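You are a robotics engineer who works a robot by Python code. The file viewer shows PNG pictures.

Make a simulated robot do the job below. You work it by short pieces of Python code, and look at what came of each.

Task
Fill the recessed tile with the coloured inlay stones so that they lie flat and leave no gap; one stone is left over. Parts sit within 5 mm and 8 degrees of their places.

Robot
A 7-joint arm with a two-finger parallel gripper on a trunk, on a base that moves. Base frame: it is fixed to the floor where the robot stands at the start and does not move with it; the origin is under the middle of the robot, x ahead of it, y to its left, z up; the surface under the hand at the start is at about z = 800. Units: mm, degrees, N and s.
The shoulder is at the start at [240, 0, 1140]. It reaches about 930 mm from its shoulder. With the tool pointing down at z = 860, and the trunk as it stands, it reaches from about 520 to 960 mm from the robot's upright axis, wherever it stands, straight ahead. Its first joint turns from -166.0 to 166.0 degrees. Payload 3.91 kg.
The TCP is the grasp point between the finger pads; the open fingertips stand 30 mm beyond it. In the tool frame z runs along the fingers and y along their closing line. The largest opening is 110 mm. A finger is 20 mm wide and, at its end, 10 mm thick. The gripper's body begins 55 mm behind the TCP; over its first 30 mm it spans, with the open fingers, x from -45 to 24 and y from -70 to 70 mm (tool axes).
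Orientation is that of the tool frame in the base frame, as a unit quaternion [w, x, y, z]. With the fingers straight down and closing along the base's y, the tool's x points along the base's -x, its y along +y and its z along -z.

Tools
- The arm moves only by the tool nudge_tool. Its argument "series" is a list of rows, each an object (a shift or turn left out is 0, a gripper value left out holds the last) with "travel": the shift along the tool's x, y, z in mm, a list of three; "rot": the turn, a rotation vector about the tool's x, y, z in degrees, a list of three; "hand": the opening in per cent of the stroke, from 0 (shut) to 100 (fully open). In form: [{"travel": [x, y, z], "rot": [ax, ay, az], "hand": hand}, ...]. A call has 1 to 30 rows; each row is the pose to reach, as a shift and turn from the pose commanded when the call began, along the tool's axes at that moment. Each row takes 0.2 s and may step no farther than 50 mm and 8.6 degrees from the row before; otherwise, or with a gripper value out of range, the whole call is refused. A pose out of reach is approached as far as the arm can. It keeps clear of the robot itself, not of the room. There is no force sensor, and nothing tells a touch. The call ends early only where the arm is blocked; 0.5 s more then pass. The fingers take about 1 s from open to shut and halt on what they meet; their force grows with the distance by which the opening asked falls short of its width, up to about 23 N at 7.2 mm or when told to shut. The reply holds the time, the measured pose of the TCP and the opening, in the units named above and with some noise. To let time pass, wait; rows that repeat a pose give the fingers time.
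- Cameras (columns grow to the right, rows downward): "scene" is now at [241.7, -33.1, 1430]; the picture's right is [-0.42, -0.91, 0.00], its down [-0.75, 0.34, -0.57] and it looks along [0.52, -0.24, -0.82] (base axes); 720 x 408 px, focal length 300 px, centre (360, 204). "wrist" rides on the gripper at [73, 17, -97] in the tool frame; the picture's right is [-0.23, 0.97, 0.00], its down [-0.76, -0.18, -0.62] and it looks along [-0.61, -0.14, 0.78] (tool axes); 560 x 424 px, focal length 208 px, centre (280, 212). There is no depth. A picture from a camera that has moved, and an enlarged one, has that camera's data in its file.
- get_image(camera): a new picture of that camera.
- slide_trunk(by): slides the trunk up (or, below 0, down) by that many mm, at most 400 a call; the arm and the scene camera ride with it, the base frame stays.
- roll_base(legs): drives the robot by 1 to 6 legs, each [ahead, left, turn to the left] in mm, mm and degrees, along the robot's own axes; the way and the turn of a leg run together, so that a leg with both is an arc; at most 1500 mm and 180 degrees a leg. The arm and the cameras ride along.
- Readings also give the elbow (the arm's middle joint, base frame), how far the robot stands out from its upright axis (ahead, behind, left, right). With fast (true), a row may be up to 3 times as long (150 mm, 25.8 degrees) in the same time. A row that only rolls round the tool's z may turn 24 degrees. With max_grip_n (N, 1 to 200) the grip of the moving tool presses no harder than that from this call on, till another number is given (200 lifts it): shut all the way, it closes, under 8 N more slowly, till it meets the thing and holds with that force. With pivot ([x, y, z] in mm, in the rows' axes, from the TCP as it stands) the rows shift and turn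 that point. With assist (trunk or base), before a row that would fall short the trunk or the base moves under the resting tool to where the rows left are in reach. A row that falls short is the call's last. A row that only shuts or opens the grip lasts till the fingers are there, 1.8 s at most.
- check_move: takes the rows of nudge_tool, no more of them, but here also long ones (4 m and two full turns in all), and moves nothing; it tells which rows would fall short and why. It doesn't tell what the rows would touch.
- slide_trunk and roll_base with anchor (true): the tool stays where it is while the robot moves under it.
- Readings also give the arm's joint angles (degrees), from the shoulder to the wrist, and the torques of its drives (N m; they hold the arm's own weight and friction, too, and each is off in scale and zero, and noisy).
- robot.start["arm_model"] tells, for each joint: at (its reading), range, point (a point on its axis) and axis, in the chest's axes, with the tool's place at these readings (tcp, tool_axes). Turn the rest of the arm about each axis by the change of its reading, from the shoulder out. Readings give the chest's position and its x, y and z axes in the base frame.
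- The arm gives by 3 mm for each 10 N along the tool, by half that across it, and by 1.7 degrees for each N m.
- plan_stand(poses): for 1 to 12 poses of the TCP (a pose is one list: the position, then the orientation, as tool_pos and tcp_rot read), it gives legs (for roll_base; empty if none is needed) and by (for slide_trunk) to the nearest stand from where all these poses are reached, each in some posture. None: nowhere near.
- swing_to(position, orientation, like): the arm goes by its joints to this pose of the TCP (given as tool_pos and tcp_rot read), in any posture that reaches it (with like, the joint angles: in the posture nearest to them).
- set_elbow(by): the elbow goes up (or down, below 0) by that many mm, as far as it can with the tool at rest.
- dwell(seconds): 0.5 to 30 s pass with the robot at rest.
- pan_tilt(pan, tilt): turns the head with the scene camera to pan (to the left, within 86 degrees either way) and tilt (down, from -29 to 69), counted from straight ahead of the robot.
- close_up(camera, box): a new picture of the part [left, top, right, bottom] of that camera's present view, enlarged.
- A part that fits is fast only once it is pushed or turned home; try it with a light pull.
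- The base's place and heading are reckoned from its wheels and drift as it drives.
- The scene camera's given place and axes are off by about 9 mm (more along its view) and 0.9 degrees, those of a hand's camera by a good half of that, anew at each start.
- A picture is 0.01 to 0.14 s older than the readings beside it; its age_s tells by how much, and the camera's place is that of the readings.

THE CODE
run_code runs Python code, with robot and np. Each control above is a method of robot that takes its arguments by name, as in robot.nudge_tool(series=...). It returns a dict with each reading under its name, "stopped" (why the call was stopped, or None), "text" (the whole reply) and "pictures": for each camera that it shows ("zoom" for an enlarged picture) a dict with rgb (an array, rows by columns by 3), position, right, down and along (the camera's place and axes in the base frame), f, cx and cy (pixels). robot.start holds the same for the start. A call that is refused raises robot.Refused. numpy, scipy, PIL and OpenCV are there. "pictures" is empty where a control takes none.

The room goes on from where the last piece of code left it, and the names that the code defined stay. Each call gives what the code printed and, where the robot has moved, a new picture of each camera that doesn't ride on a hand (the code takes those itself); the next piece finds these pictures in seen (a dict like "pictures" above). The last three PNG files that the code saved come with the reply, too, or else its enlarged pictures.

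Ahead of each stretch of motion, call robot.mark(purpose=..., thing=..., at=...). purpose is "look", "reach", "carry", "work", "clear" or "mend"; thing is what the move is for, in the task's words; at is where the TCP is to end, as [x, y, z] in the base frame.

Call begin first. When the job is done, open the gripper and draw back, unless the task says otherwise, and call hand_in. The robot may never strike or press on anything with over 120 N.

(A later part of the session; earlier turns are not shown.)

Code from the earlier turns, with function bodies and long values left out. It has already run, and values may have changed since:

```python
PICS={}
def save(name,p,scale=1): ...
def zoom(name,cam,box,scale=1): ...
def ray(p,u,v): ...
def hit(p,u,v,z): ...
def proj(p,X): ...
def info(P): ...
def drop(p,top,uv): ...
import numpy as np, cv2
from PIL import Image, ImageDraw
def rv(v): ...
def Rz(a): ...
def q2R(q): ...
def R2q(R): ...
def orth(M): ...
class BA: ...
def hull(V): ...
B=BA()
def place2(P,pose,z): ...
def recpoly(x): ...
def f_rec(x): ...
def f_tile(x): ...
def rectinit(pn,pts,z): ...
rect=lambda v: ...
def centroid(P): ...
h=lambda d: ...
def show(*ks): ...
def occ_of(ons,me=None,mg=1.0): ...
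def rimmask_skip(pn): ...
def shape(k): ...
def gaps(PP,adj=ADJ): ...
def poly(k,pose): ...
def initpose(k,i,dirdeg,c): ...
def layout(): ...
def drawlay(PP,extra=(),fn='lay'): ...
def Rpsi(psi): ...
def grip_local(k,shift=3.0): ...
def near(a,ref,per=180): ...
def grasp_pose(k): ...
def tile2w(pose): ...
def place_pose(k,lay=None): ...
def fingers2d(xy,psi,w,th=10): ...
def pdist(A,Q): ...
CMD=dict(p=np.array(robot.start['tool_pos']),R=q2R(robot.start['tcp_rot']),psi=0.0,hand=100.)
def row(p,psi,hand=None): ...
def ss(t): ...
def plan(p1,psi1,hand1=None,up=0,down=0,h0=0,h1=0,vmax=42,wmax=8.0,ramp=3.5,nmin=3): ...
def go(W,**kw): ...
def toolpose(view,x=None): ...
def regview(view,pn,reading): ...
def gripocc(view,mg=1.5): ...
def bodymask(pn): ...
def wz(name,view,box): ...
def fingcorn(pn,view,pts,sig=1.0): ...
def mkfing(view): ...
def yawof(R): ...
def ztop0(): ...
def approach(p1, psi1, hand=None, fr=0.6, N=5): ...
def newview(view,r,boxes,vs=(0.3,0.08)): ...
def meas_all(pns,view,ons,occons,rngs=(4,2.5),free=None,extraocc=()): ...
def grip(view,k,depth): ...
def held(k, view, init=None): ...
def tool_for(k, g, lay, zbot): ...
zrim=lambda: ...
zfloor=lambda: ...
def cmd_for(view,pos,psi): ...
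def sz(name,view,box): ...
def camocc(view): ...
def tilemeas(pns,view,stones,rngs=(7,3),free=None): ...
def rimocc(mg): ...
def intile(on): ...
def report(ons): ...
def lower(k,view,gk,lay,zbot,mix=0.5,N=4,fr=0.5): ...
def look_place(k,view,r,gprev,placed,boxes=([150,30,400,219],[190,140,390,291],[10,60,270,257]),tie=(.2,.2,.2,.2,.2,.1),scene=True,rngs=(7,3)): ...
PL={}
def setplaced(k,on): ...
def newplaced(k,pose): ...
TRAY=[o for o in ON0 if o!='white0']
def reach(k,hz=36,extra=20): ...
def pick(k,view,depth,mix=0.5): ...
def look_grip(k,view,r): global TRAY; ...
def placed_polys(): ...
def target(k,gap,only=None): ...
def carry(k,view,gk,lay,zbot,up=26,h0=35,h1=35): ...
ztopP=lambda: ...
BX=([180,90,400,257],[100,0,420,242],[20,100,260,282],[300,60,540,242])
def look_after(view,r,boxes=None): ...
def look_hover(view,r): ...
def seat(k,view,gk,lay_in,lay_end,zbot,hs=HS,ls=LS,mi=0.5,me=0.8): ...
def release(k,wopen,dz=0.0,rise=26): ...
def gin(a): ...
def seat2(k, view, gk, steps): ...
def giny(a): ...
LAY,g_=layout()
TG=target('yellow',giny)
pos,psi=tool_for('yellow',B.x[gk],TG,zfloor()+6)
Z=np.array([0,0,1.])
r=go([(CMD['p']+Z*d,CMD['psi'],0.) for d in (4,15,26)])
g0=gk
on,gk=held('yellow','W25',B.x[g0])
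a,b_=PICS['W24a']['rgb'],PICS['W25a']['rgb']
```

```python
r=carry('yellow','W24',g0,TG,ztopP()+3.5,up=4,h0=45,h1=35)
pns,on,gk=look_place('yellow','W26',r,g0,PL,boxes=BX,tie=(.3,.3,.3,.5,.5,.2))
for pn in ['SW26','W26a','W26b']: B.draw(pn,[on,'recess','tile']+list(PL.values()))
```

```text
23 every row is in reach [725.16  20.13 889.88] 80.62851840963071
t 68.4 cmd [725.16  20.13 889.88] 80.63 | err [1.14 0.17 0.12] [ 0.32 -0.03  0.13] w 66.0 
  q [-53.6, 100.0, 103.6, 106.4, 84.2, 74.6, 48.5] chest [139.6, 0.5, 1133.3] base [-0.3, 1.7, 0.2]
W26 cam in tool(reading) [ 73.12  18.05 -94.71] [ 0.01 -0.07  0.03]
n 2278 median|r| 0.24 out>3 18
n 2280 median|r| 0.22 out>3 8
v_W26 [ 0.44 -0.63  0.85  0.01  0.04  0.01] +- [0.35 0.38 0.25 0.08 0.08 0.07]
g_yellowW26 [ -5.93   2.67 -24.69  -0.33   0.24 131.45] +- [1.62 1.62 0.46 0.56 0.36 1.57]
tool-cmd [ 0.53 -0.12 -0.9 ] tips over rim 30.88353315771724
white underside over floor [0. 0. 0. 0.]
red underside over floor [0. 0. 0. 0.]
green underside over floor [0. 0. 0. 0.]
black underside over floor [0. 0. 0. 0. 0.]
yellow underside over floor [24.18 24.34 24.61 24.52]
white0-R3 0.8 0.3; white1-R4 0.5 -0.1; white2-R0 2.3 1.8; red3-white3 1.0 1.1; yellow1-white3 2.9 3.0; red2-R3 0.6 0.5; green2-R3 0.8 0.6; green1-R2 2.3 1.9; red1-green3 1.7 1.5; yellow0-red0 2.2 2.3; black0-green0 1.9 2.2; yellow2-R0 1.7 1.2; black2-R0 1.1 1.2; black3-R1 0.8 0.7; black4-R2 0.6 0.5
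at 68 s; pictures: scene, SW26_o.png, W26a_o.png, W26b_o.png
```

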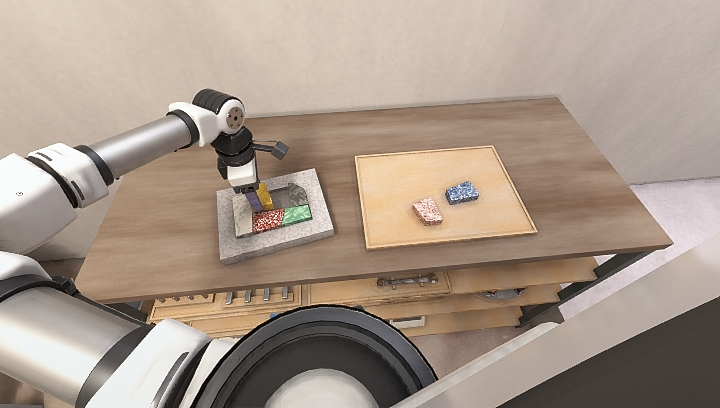

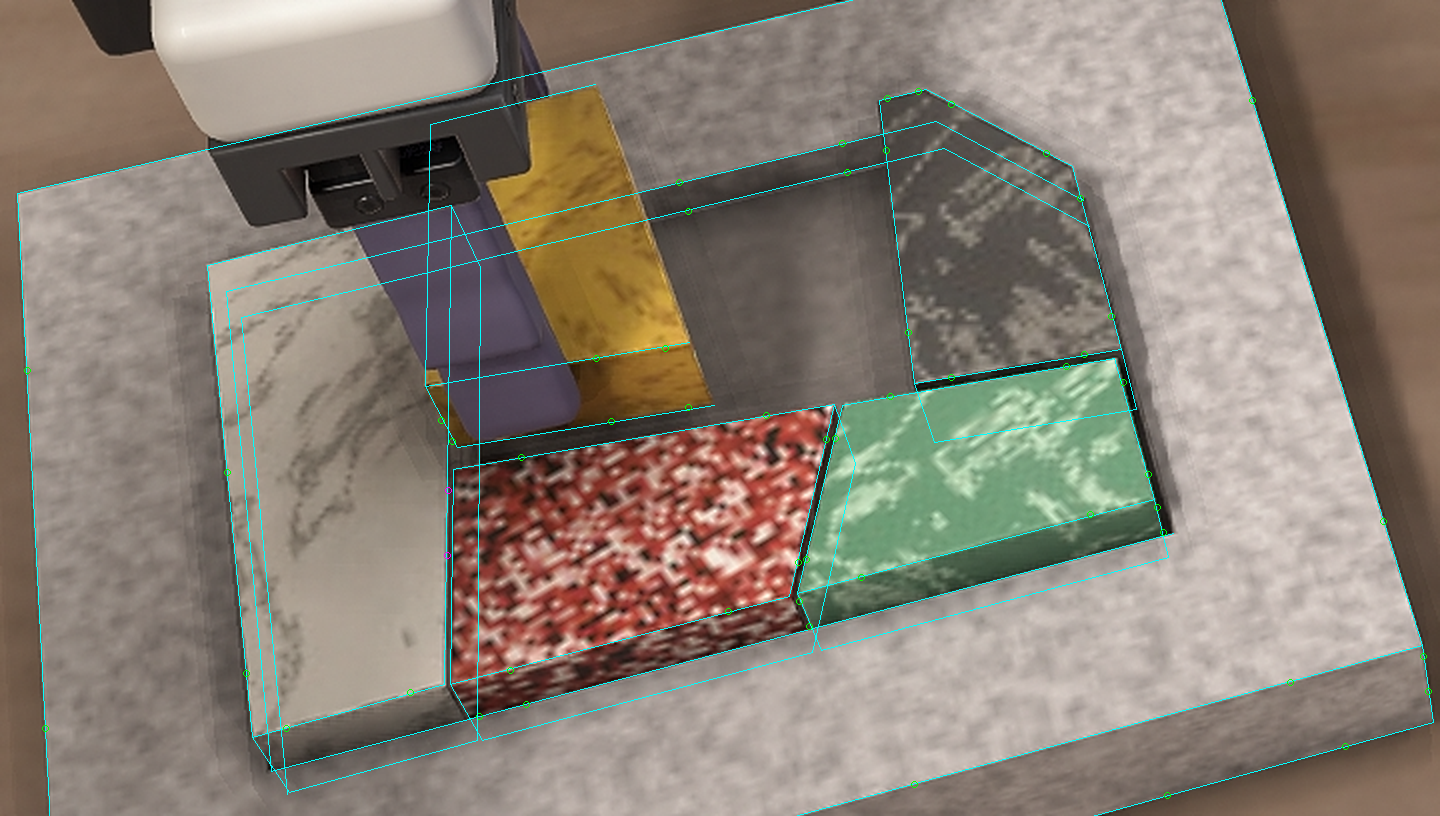

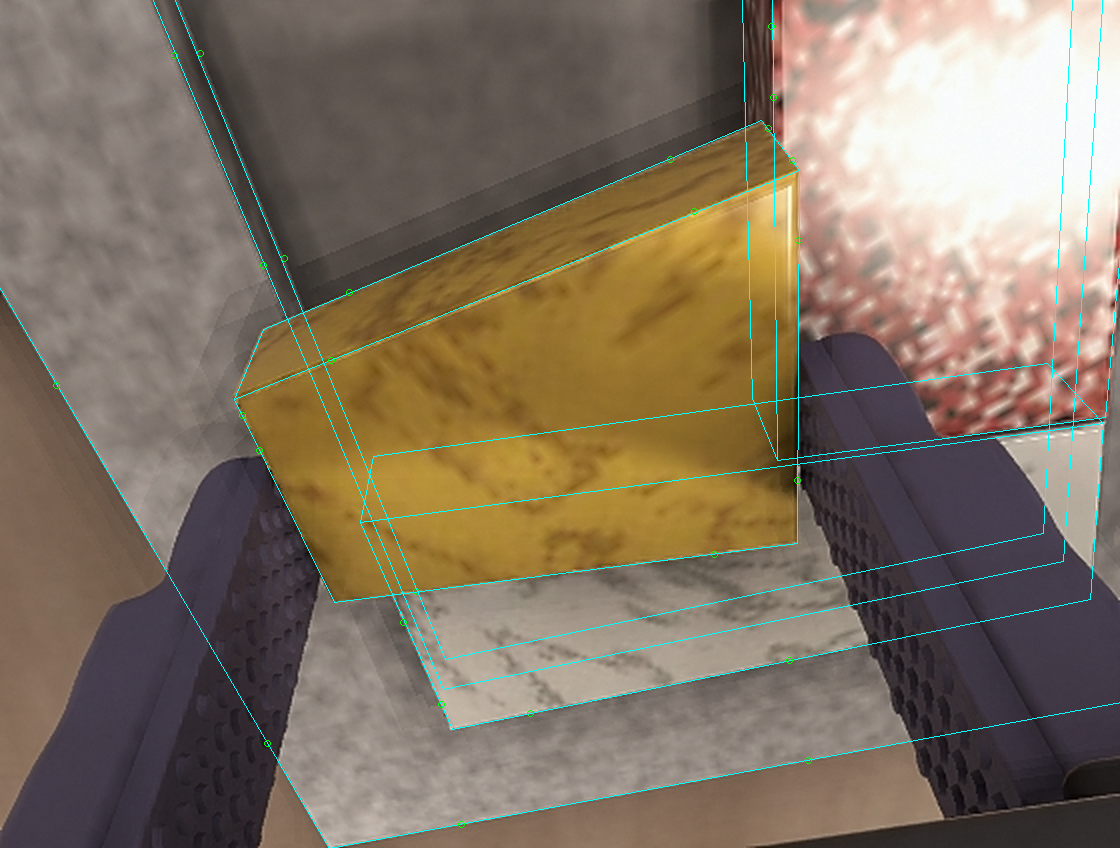

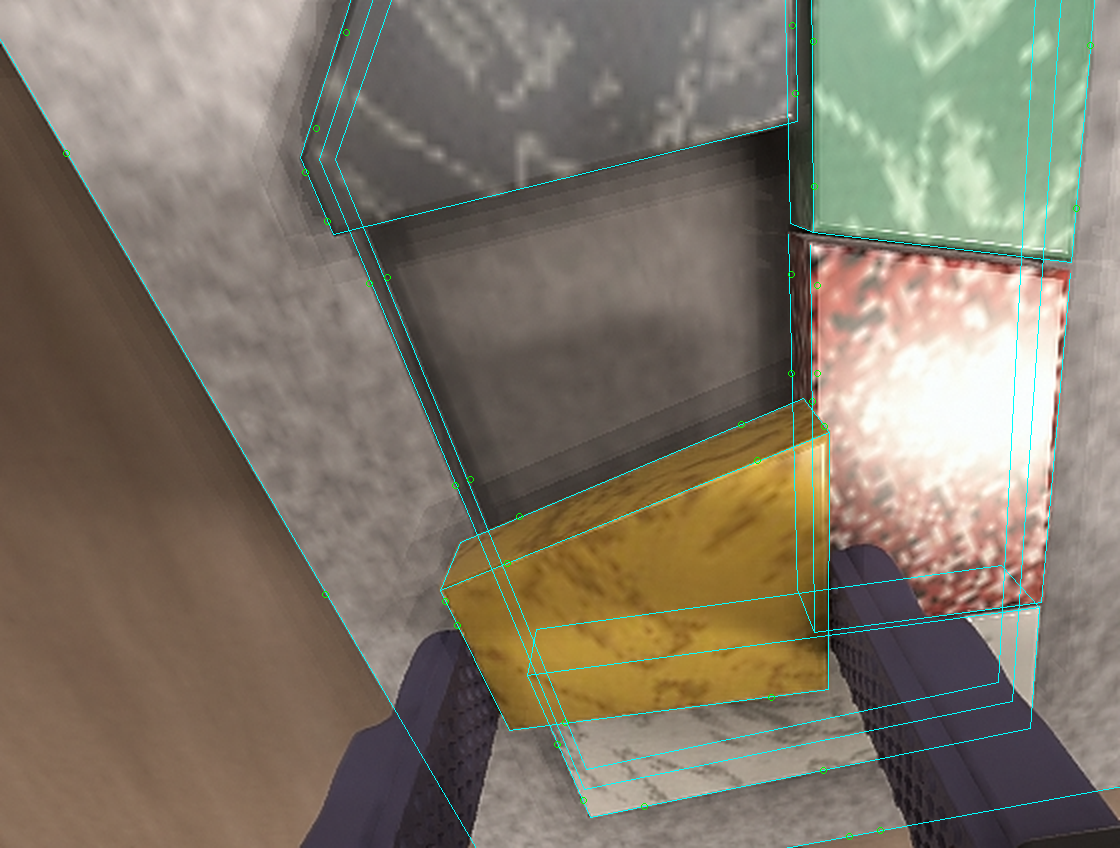

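```python
TG=target('yellow',giny);TE=target('yellow',lambda a:0.7 if a[2]=='white' else (1.5 if a[2]=='red' else 2.1))
dep=B.x[gk][2]+B.x['fing'][1];print(dep)
mixl=lambda f:(1-f)*TG+f*TE
W=seat2('yellow','W26',gk,[(TG,22.5,.1),(TG,18,.3),(mixl(.45),13,.5),(mixl(.85),9,.5),(TE,dep+1.2,.5)])
r=go(W)
pns,on,gk=look_place('yellow','W27',r,gk,PL,boxes=BX,tie=(.3,.3,.3,.5,.5,.2))
print('tips over neighbours',toolpose('W27')[1][2]-B.x['fing'][1]-ztopP())
for pn in ['SW27','W27a']: B.draw(pn,[on,'recess','tile']+list(PL.values()))
```

```text
5.321595072976333
[-0.4   0.34 -2.06] -0.03
[-0.46  0.34 -6.8 ] -0.03
[ -0.48   1.39 -12.04] -0.02
[ -0.44   2.32 -16.04] -0.01
[ -0.43   2.67 -18.52] -0.0
t 69.7 cmd [724.73  22.8  871.36] 80.63 | err [1.37 1.1  1.44] [-0.24  0.1   0.04] w 66.0 
  q [-53.8, 98.5, 105.1, 105.9, 85.5, 73.2, 49.0] chest [139.6, 0.5, 1133.3] base [-0.3, 1.7, 0.2]
W27 cam in tool(reading) [ 74.17  17.88 -94.16] [-0.01 -0.03 -0.01]
n 2426 median|r| 0.24 out>3 17
n 2424 median|r| 0.23 out>3 10
v_W27 [ 0.32 -0.31  0.44  0.07  0.01  0.03] +- [0.32 0.33 0.23 0.08 0.08 0.07]
g_yellowW27 [ -5.98   2.66 -24.67  -0.55   0.13 131.42] +- [1.43 1.43 0.45 0.5  0.35 1.4 ]
tool-cmd [ 0.56  0.08 -0.5 ] tips over rim 12.808774355667765
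white underside over floor [0. 0. 0. 0.]
red underside over floor [0. 0. 0. 0.]
green underside over floor [0. 0. 0. 0.]
black underside over floor [0. 0. 0. 0. 0.]
yellow underside over floor [6.28 6.08 6.6  6.76]
white0-R3 0.8 0.3; white1-R4 0.5 -0.1; white2-R0 2.3 1.8; red3-white3 1.0 1.2; yellow1-white3 0.6 0.8; red2-R3 0.6 0.4; green2-R3 0.8 0.6; green1-R2 2.3 1.9; red1-green3 1.6 1.5; yellow0-red0 1.3 1.3; black0-green0 1.9 2.3; yellow2-R0 2.4 1.9; black2-R0 1.1 1.2; black3-R1 0.9 0.7; black4-R2 0.6 0.5
tips over neighbours 1.0431146994994833
at 70 s; pictures: scene, SW27_o.png, W27a_o.png
```

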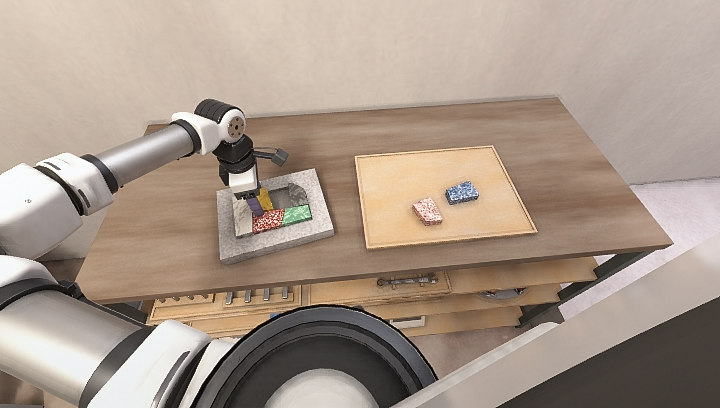

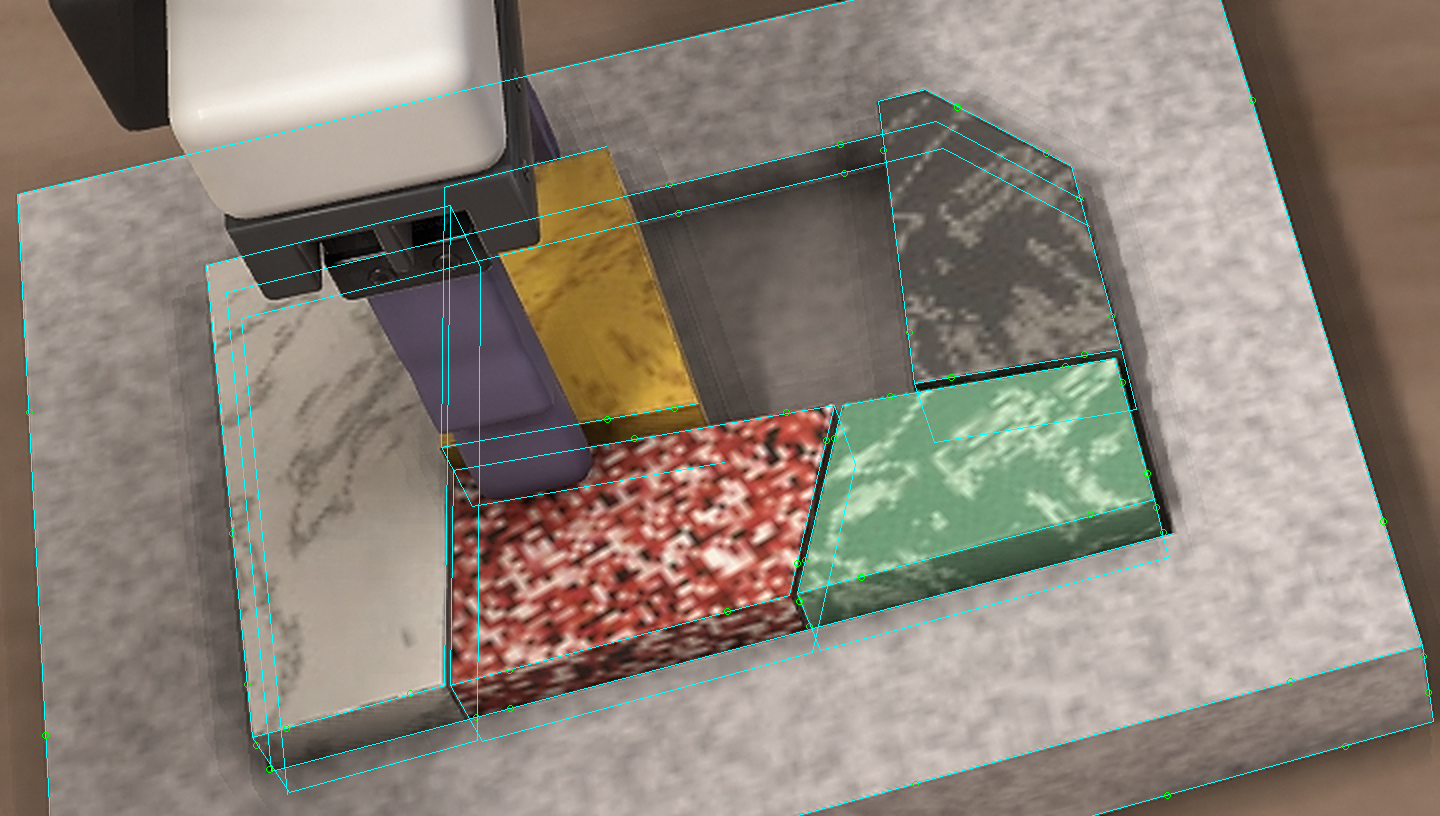

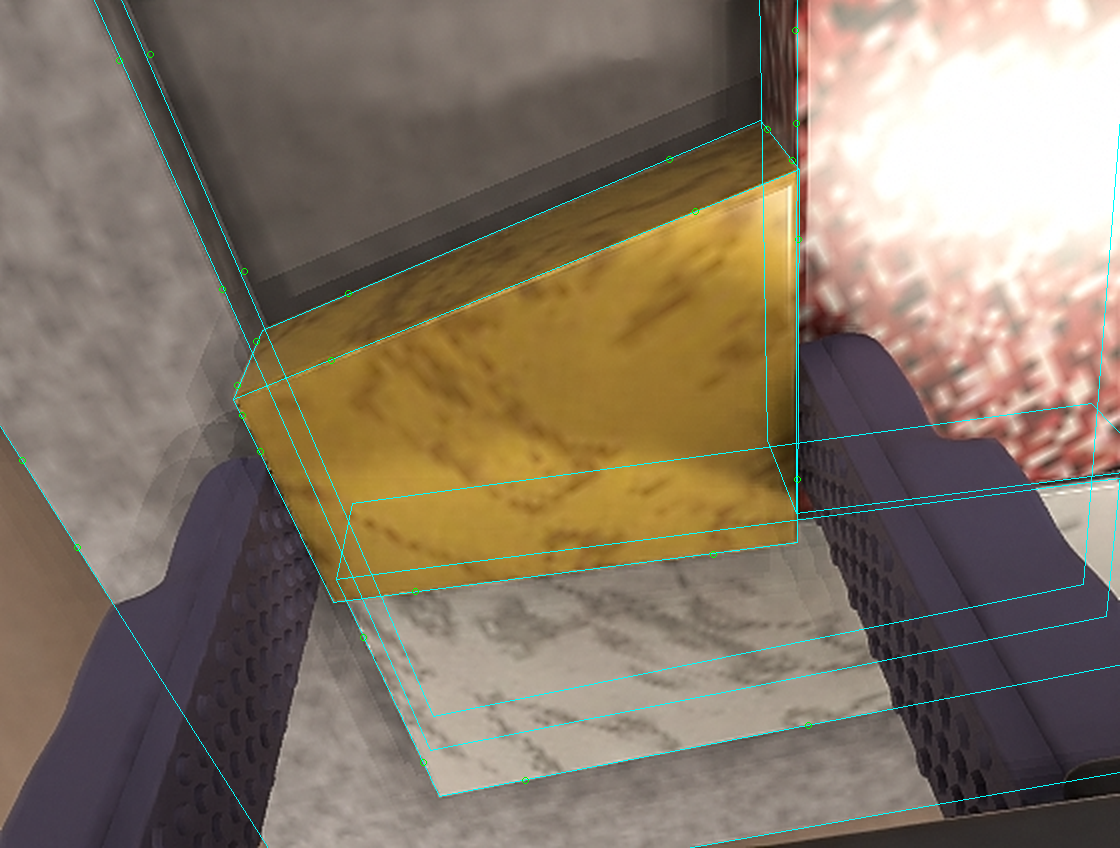

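```python
setplaced('yellow',on)
r=release('yellow',73,rise=22)
look_after('W28',r)
for pn in ['SW28','W28a']: B.draw(pn,list(PL.values())+['recess'])
TB=target('blue',2.0);print(TB,LAY['blue'],{a:v for a,v in gaps({**placed_polys(),'blue':poly('blue',TB)}).items() if 'blue' in a})
```

```text
t 71.3 cmd [724.73  22.8  893.36] 80.63 | err [1.57 1.1  1.24] [-0.24  0.1   0.04] w 73.0 
  q [-54.4, 100.2, 103.0, 106.4, 83.4, 74.7, 49.3] chest [139.3, 0.5, 1133.3] base [-0.3, 1.7, 0.2]
W28 cam in tool(reading) [ 73.84  17.73 -94.36] [ 0.02  0.02 -0.11]
n 2578 median|r| 0.24 out>3 15
n 2558 median|r| 0.23 out>3 10
white underside over floor [0. 0. 0. 0.]
red underside over floor [0. 0. 0. 0.]
green underside over floor [0. 0. 0. 0.]
black underside over floor [0. 0. 0. 0. 0.]
yellow underside over floor [0. 0. 0. 0.]
white0-R3 0.8 0.3; white1-R4 0.5 -0.1; white2-R0 2.3 1.8; red3-white3 1.1 1.2; yellow1-white3 0.6 0.8; red2-R3 0.7 0.6; green2-R3 0.9 0.5; green1-R2 2.3 1.9; red1-green3 1.7 1.5; yellow0-red0 1.8 1.9; black0-green0 2.0 2.3; yellow2-R0 1.8 1.4; black2-R0 1.1 1.2; black3-R1 1.0 0.7; black4-R2 0.7 0.6
[ 109.34   80.89 -172.95] [ 109.92   81.24 -173.34] {('blue', 3, 'red', 0): array([1.66, 1.43]), ('blue', 3, 'green', 0): array([2.23, 2.14]), ('blue', 1, 'R', 0): array([2.27, 1.5 ]), ('yellow', 3, 'blue', 0): array([3.1 , 2.49]), ('blue', 2, 'black', 1): array([2.71, 2.82])}
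at 71 s; pictures: scene, SW28_o.png, W28a_o.png
```

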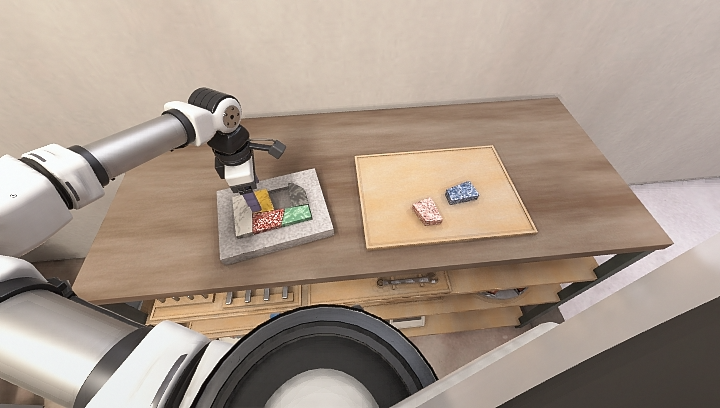

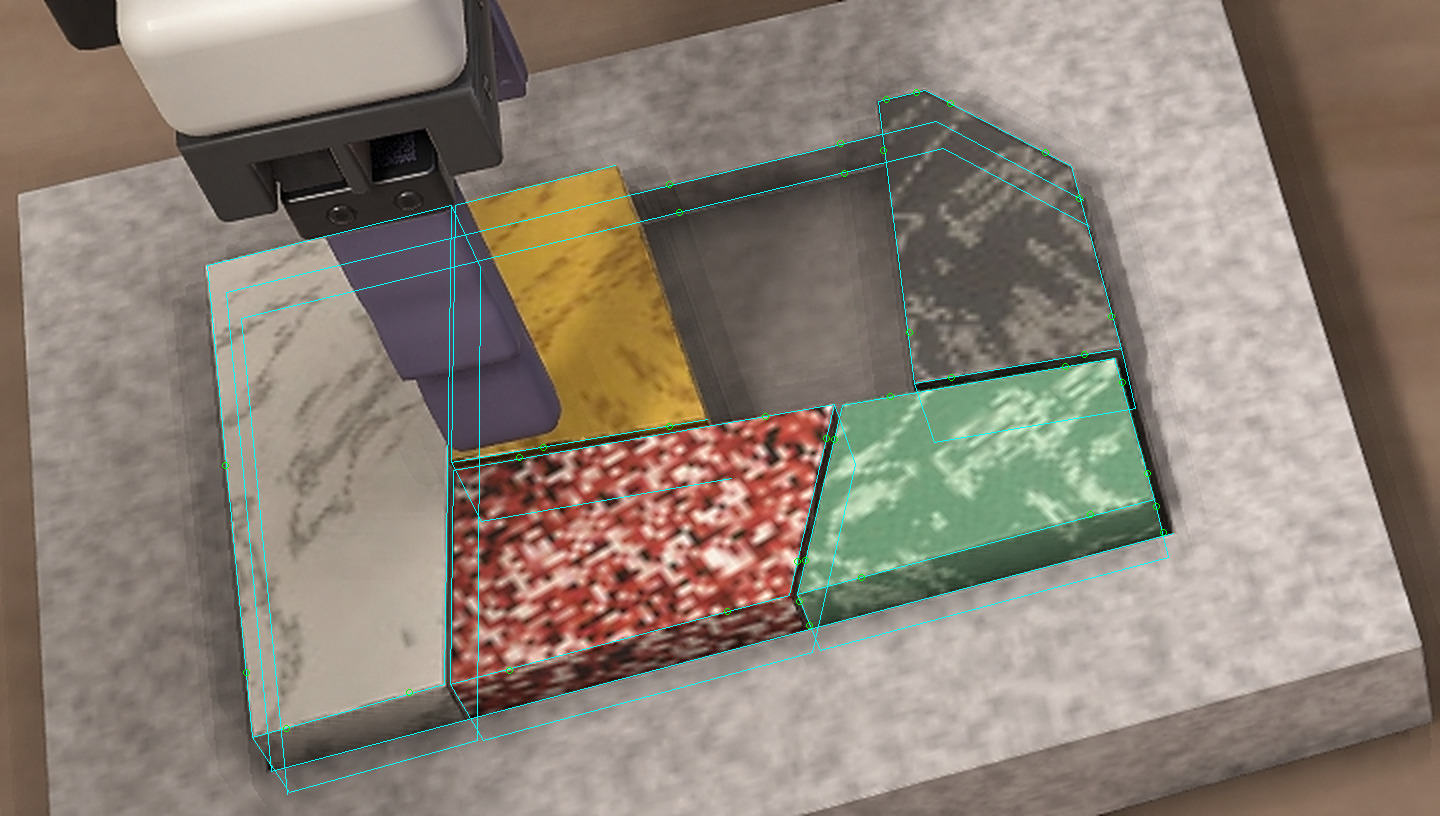

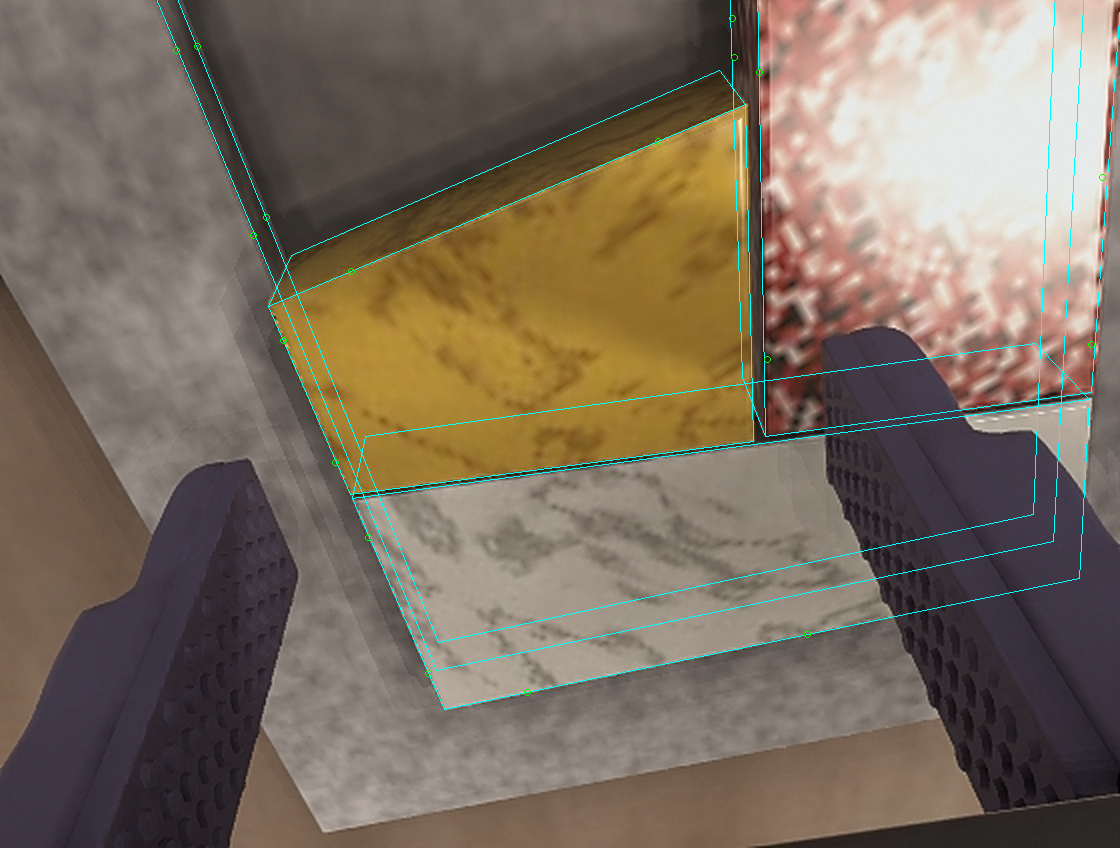

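```python
r=reach('blue')
look_hover('W29',r)
xy,psi,w=grasp_pose('blue');print(xy,psi,w,min(pdist(F,B.verts('pink0')[:4,:2]) for F in fingers2d(xy,psi,r['width'])))
B.draw('W29',TRAY)
```

```text
16 every row is in reach
t 74.9 cmd [ 560.07 -442.25  896.24] -9.16 | err [0.03 1.05 0.86] [ 0.34 -0.03 -0.13] w 89.7 
  q [8.5, 95.4, 99.9, 92.8, 85.1, 80.2, 88.8] chest [139.5, 0.6, 1133.3] base [-0.3, 1.7, 0.2]
W29 cam in tool(reading) [ 71.28  16.07 -95.27] [ 0.05 -0.07 -0.14]
n 2608 median|r| 0.23 out>3 13
n 2598 median|r| 0.23 out>3 10
v_W29 [-1.41 -0.16  0.23  0.03  0.11 -0.02] +- [0.46 0.47 0.46 0.11 0.11 0.1 ]
[ 0.14 -0.25 -0.33]
[ 560.45 -442.28] -9.22204775734113 69.9948931962536 26.486049061602515
at 75 s; pictures: scene, W29a_o.png, W29_o.png
```

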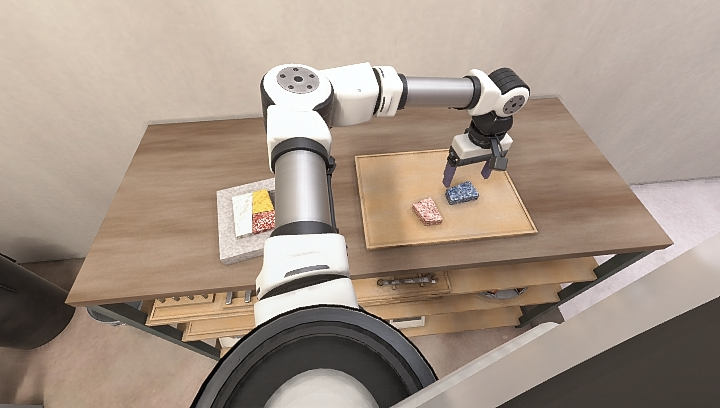

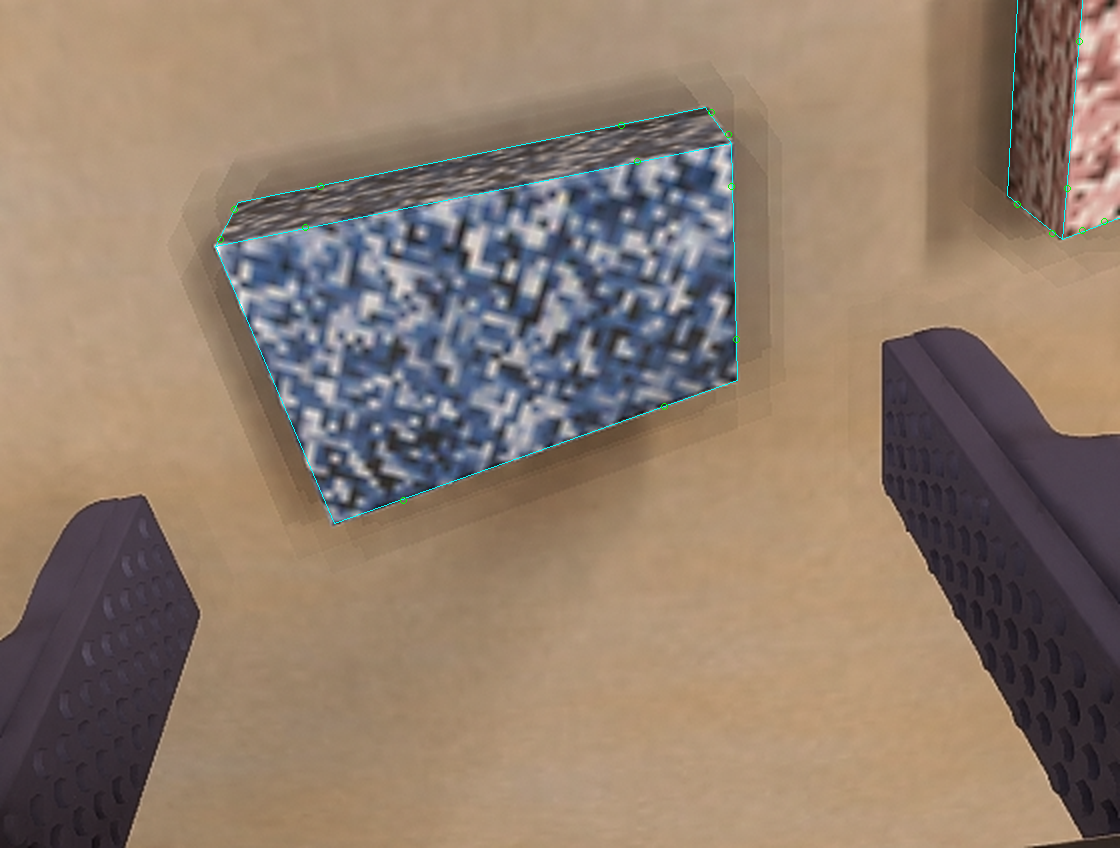

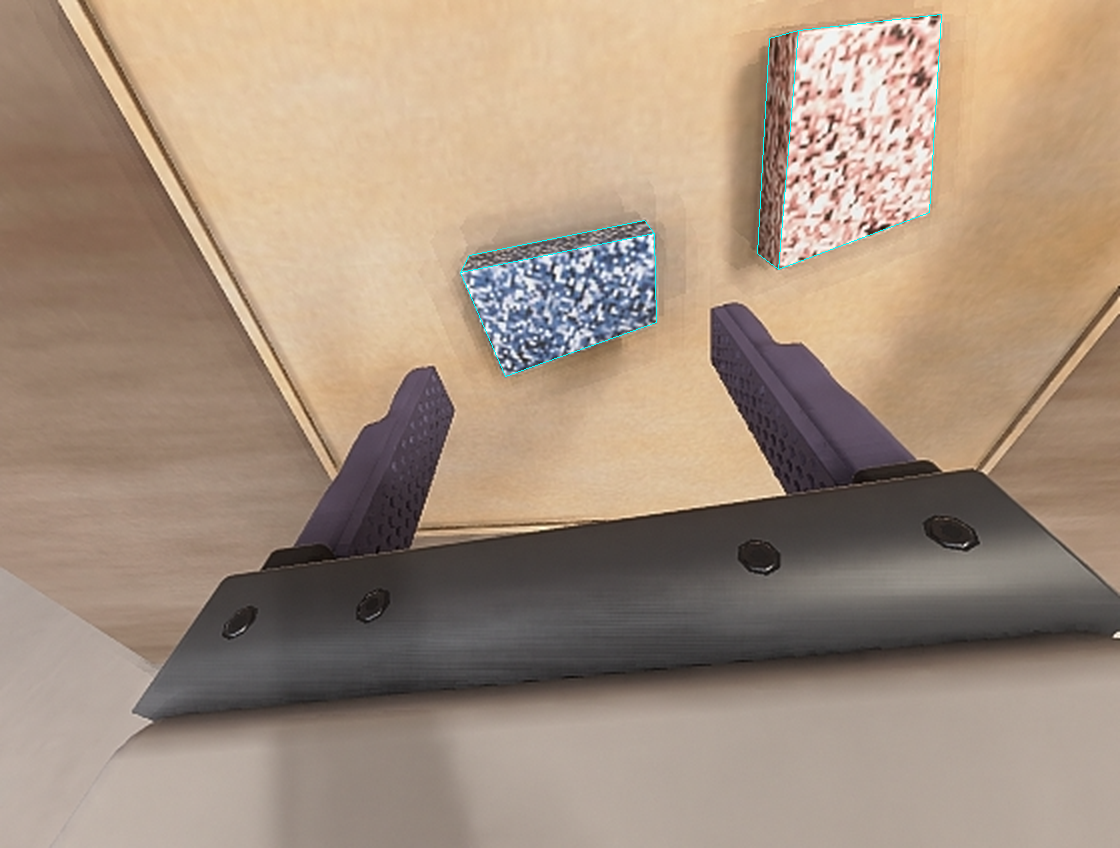

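```python
r=pick('blue','W29',5.7)
pns,on,gk=look_grip('blue','W30',r);B.draw('W30a',[on])
assert abs(r['width']-grasp_pose('blue')[2]-1)<2.0 and 4.5<B.x[gk][2]+30<7
def ginb(a): return 1.9 if (a[2] in('red','R')) else (2.4 if a[2]=='green' else 2.8)
TB=target('blue',ginb)
r=carry('blue','W30',gk,TB,ztopP()+3.5,up=28)
pns,on,gk=look_place('blue','W31',r,gk,PL,boxes=BX,tie=(.3,.3,.3,.5,.5,.2))
for pn in ['SW31','W31a']: B.draw(pn,[on,'recess','tile']+list(PL.values()))
```

```text
shift [  0.15   0.1  -42.16] -0.06232232316793329
t 77.3 cmd [ 560.22 -442.15  854.07] -9.22 | err [-0.32  0.65  0.83] [ 0.23 -0.02 -0.07] w 71.1 
  q [9.1, 92.2, 103.0, 91.9, 88.2, 77.1, 88.7] chest [139.5, 0.5, 1133.3] base [-0.3, 1.7, 0.2]
expected width 71.1
W30 cam in tool(reading) [ 72.68  15.86 -95.51] [ 0.08 -0.07 -0.16]
n 2638 median|r| 0.24 out>3 12
n 2636 median|r| 0.23 out>3 10
g_blueW30 [ -5.43  -1.69 -24.46  -0.3   -0.74   9.18] +- [1.93 1.92 0.53 0.88 0.53 1.83]
v_W30 [-0.25  0.36  0.01  0.01  0.02  0.01] +- [0.56 0.5  0.67 0.11 0.11 0.12]
depth 5.576805539211481 tool-cmd [-0.32 -0.12 -0.21]
16 every row is in reach [717.98 -21.64 889.  ] 80.99652129377654
t 80.8 cmd [717.98 -21.64 889.  ] 81.0 | err [ 2.62  1.44 -0.2 ] [0.   0.   0.08] w 71.1 
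  q [-49.5, 100.7, 104.0, 107.7, 83.7, 73.5, 42.9] chest [139.7, 0.5, 1133.3] base [-0.3, 1.7, 0.2]
W31 cam in tool(reading) [ 72.59  18.77 -96.3 ] [-0.01  0.11 -0.07]
n 2824 median|r| 0.24 out>3 14
n 2792 median|r| 0.24 out>3 12
v_W31 [ 0.76 -0.66  0.51 -0.06  0.08 -0.07] +- [0.31 0.31 0.23 0.09 0.08 0.06]
g_blueW31 [ -5.49  -1.71 -24.37  -0.09  -0.62   9.13] +- [1.62 1.62 0.47 0.53 0.38 1.56]
tool-cmd [ 1.54  1.07 -0.28] tips over rim 30.782248929378852
white underside over floor [0. 0. 0. 0.]
red underside over floor [0. 0. 0. 0.]
green underside over floor [0. 0. 0. 0.]
black underside over floor [0. 0. 0. 0. 0.]
yellow underside over floor [0. 0. 0. 0.]
blue underside over floor [24.85 24.94 24.58 24.58]
white0-R3 0.9 0.3; white1-R4 0.5 -0.1; white2-R0 2.3 1.8; red3-white3 1.0 1.1; yellow1-white3 0.7 0.9; red2-R3 0.7 0.6; green2-R3 1.0 0.6; green1-R2 2.3 1.9; red1-green3 1.9 1.7; yellow0-red0 1.8 2.0; blue3-red0 2.8 2.8; blue3-green0 3.4 3.4; black0-green0 2.1 2.5; yellow2-R0 1.8 1.4; blue1-R0 0.8 0.1; black2-R0 1.1 1.1; black3-R1 1.0 0.7; black4-R2 0.7 0.5; yellow3-blue0 2.1 1.6; blue2-black1 3.9 3.8
at 81 s; pictures: scene, W30a_o.png, SW31_o.png, W31a_o.png
```

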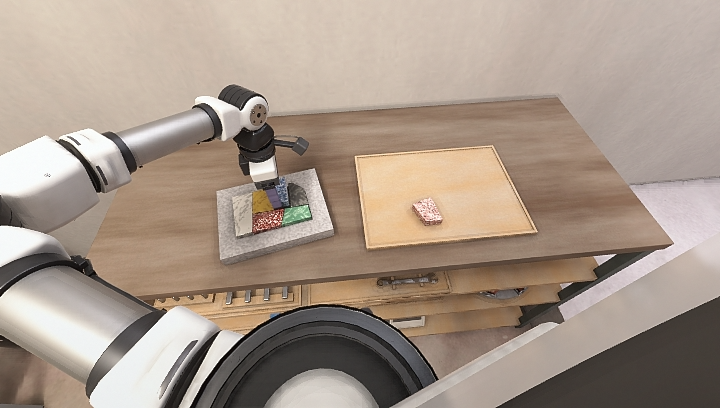

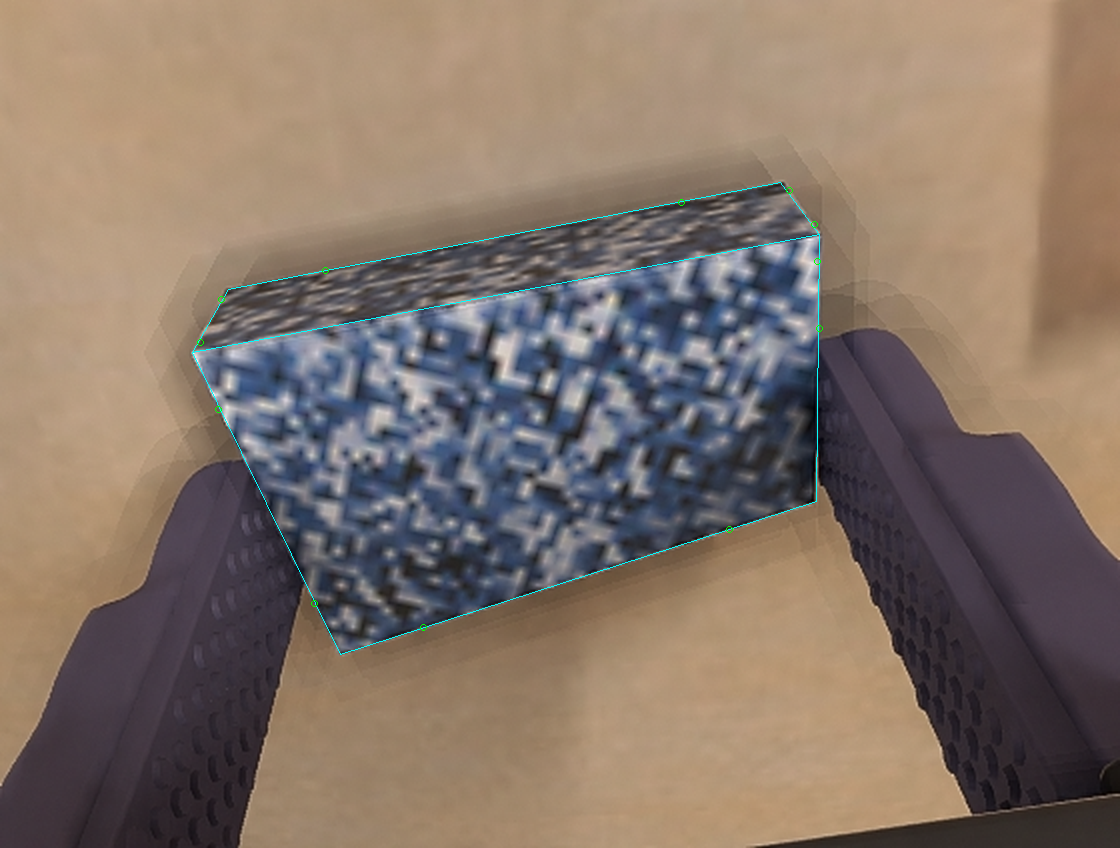

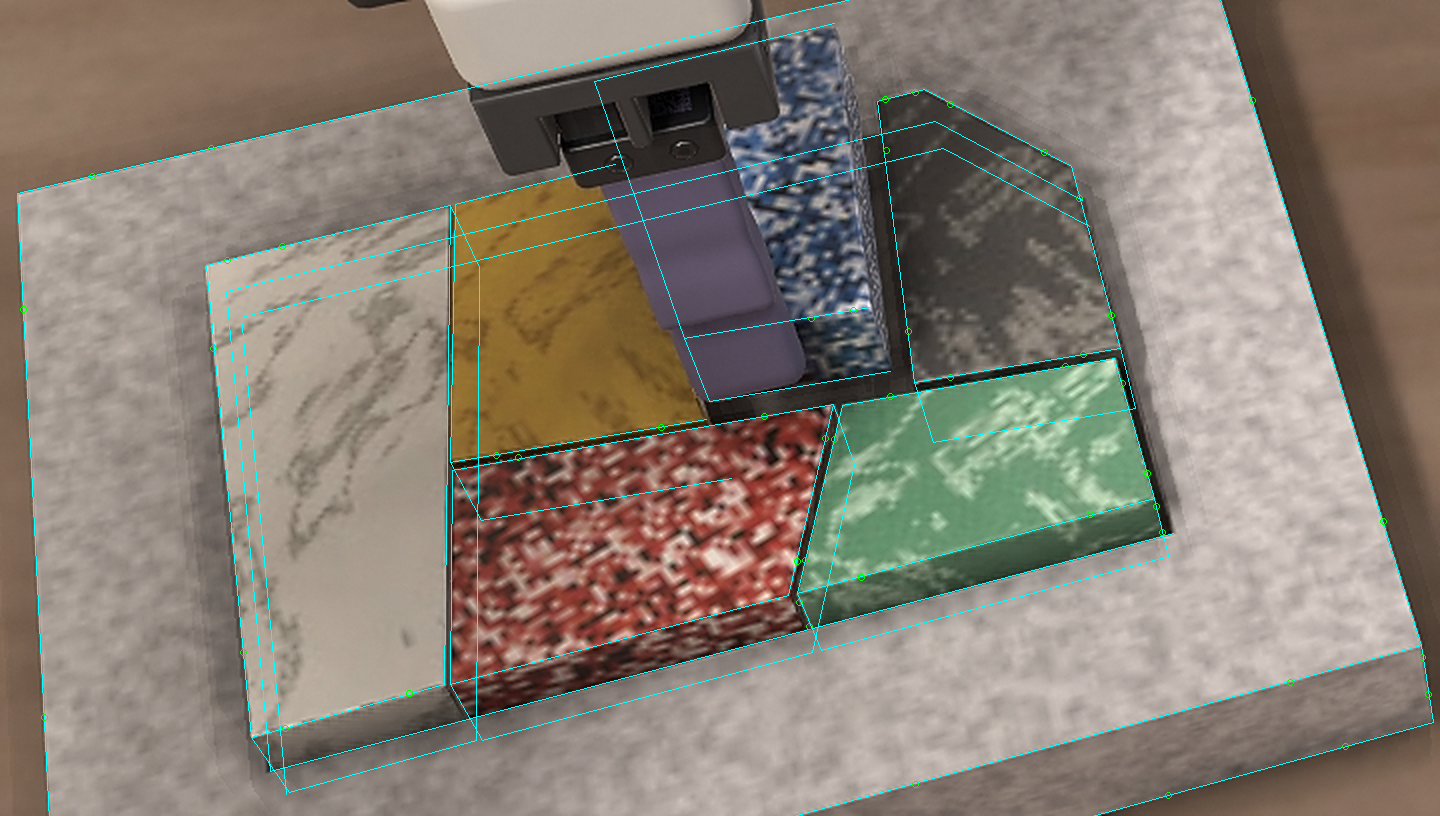

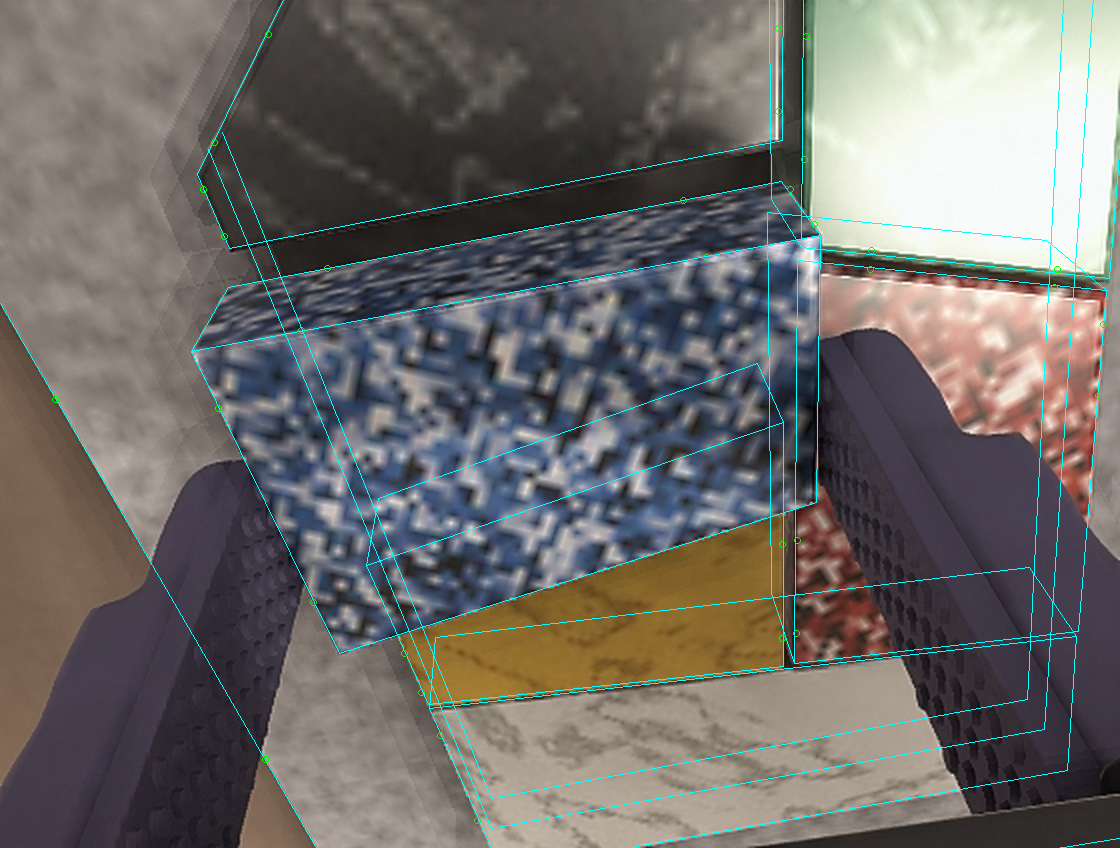

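```python
DESC=np.array([0.7,0.0,-0.2])
TB=target('blue',ginb);TE=TB+[0,-0.3,0];print({a:v for a,v in gaps({**placed_polys(),'blue':poly('blue',TE)}).items() if 'blue' in a})
dep=B.x[gk][2]+B.x['fing'][1];print(dep)
W=seat2('blue','W31',gk,[(TB+[0,.3,0],23,.3),(TB+[0,.3,0],18.5,.45),(TE,13,.5),(TE,9,.5),(TE,dep+1.1,.5)])
r=go(W)
pns,on,gk=look_place('blue','W32',r,gk,PL,boxes=BX,tie=(.3,.3,.3,.5,.5,.2))
print('tips over neighbours',toolpose('W32')[1][2]-B.x['fing'][1]-ztopP())
for pn in ['SW32','W32a']: B.draw(pn,[on,'recess','tile']+list(PL.values()))
```

```text
{('blue', 3, 'red', 0): array([1.44, 1.42]), ('blue', 3, 'green', 0): array([2.01, 2.03]), ('blue', 1, 'R', 0): array([2.26, 1.62]), ('yellow', 3, 'blue', 0): array([2.93, 2.48]), ('blue', 2, 'black', 1): array([2.72, 2.67])}
5.683219974007137
[-0.81 -0.68 -1.75] 0.03
[-0.69 -0.52 -6.26] 0.03
[ -1.24  -0.4  -11.76] 0.03
[ -1.24  -0.4  -15.76] 0.03
[ -1.24  -0.4  -17.98] 0.03
t 82.1 cmd [716.74 -22.04 871.02] 81.02 | err [1.56 1.34 1.08] [0.   0.   0.06] w 71.1 
  q [-49.0, 99.4, 105.6, 107.7, 85.4, 72.3, 42.3] chest [139.6, 0.5, 1133.3] base [-0.3, 1.7, 0.2]
W32 cam in tool(reading) [ 73.7   17.48 -95.5 ] [-0.03  0.05  0.07]
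n 2962 median|r| 0.25 out>3 23
n 2926 median|r| 0.24 out>3 14
v_W32 [-0.26 -0.76  0.19 -0.02  0.07 -0.03] +- [0.28 0.29 0.21 0.09 0.08 0.06]
g_blueW32 [ -5.47  -1.76 -24.36  -0.12  -0.62   9.1 ] +- [1.43 1.43 0.47 0.62 0.54 1.39]
tool-cmd [ 0.66 -0.33  0.01] tips over rim 13.14020052117371
white underside over floor [0. 0. 0. 0.]
red underside over floor [0. 0. 0. 0.]
green underside over floor [0. 0. 0. 0.]
black underside over floor [0. 0. 0. 0. 0.]
yellow underside over floor [0. 0. 0. 0.]
blue underside over floor [7.26 7.39 6.93 6.93]
white0-R3 0.9 0.3; white1-R4 0.5 -0.1; white2-R0 2.2 1.8; red3-white3 1.0 1.1; yellow1-white3 0.7 1.0; red2-R3 0.7 0.6; green2-R3 1.1 0.6; green1-R2 2.3 1.9; red1-green3 1.9 1.7; yellow0-red0 1.9 2.0; blue3-red0 1.1 1.2; blue3-green0 1.7 1.8; black0-green0 2.3 2.7; yellow2-R0 1.7 1.4; blue1-R0 2.6 2.1; black2-R0 1.1 1.1; black3-R1 1.0 0.7; black4-R2 0.7 0.6; yellow3-blue0 3.9 3.2; blue2-black1 1.6 1.7
tips over neighbours 1.4199340176505757
at 82 s; pictures: scene, SW32_o.png, W32a_o.png
```

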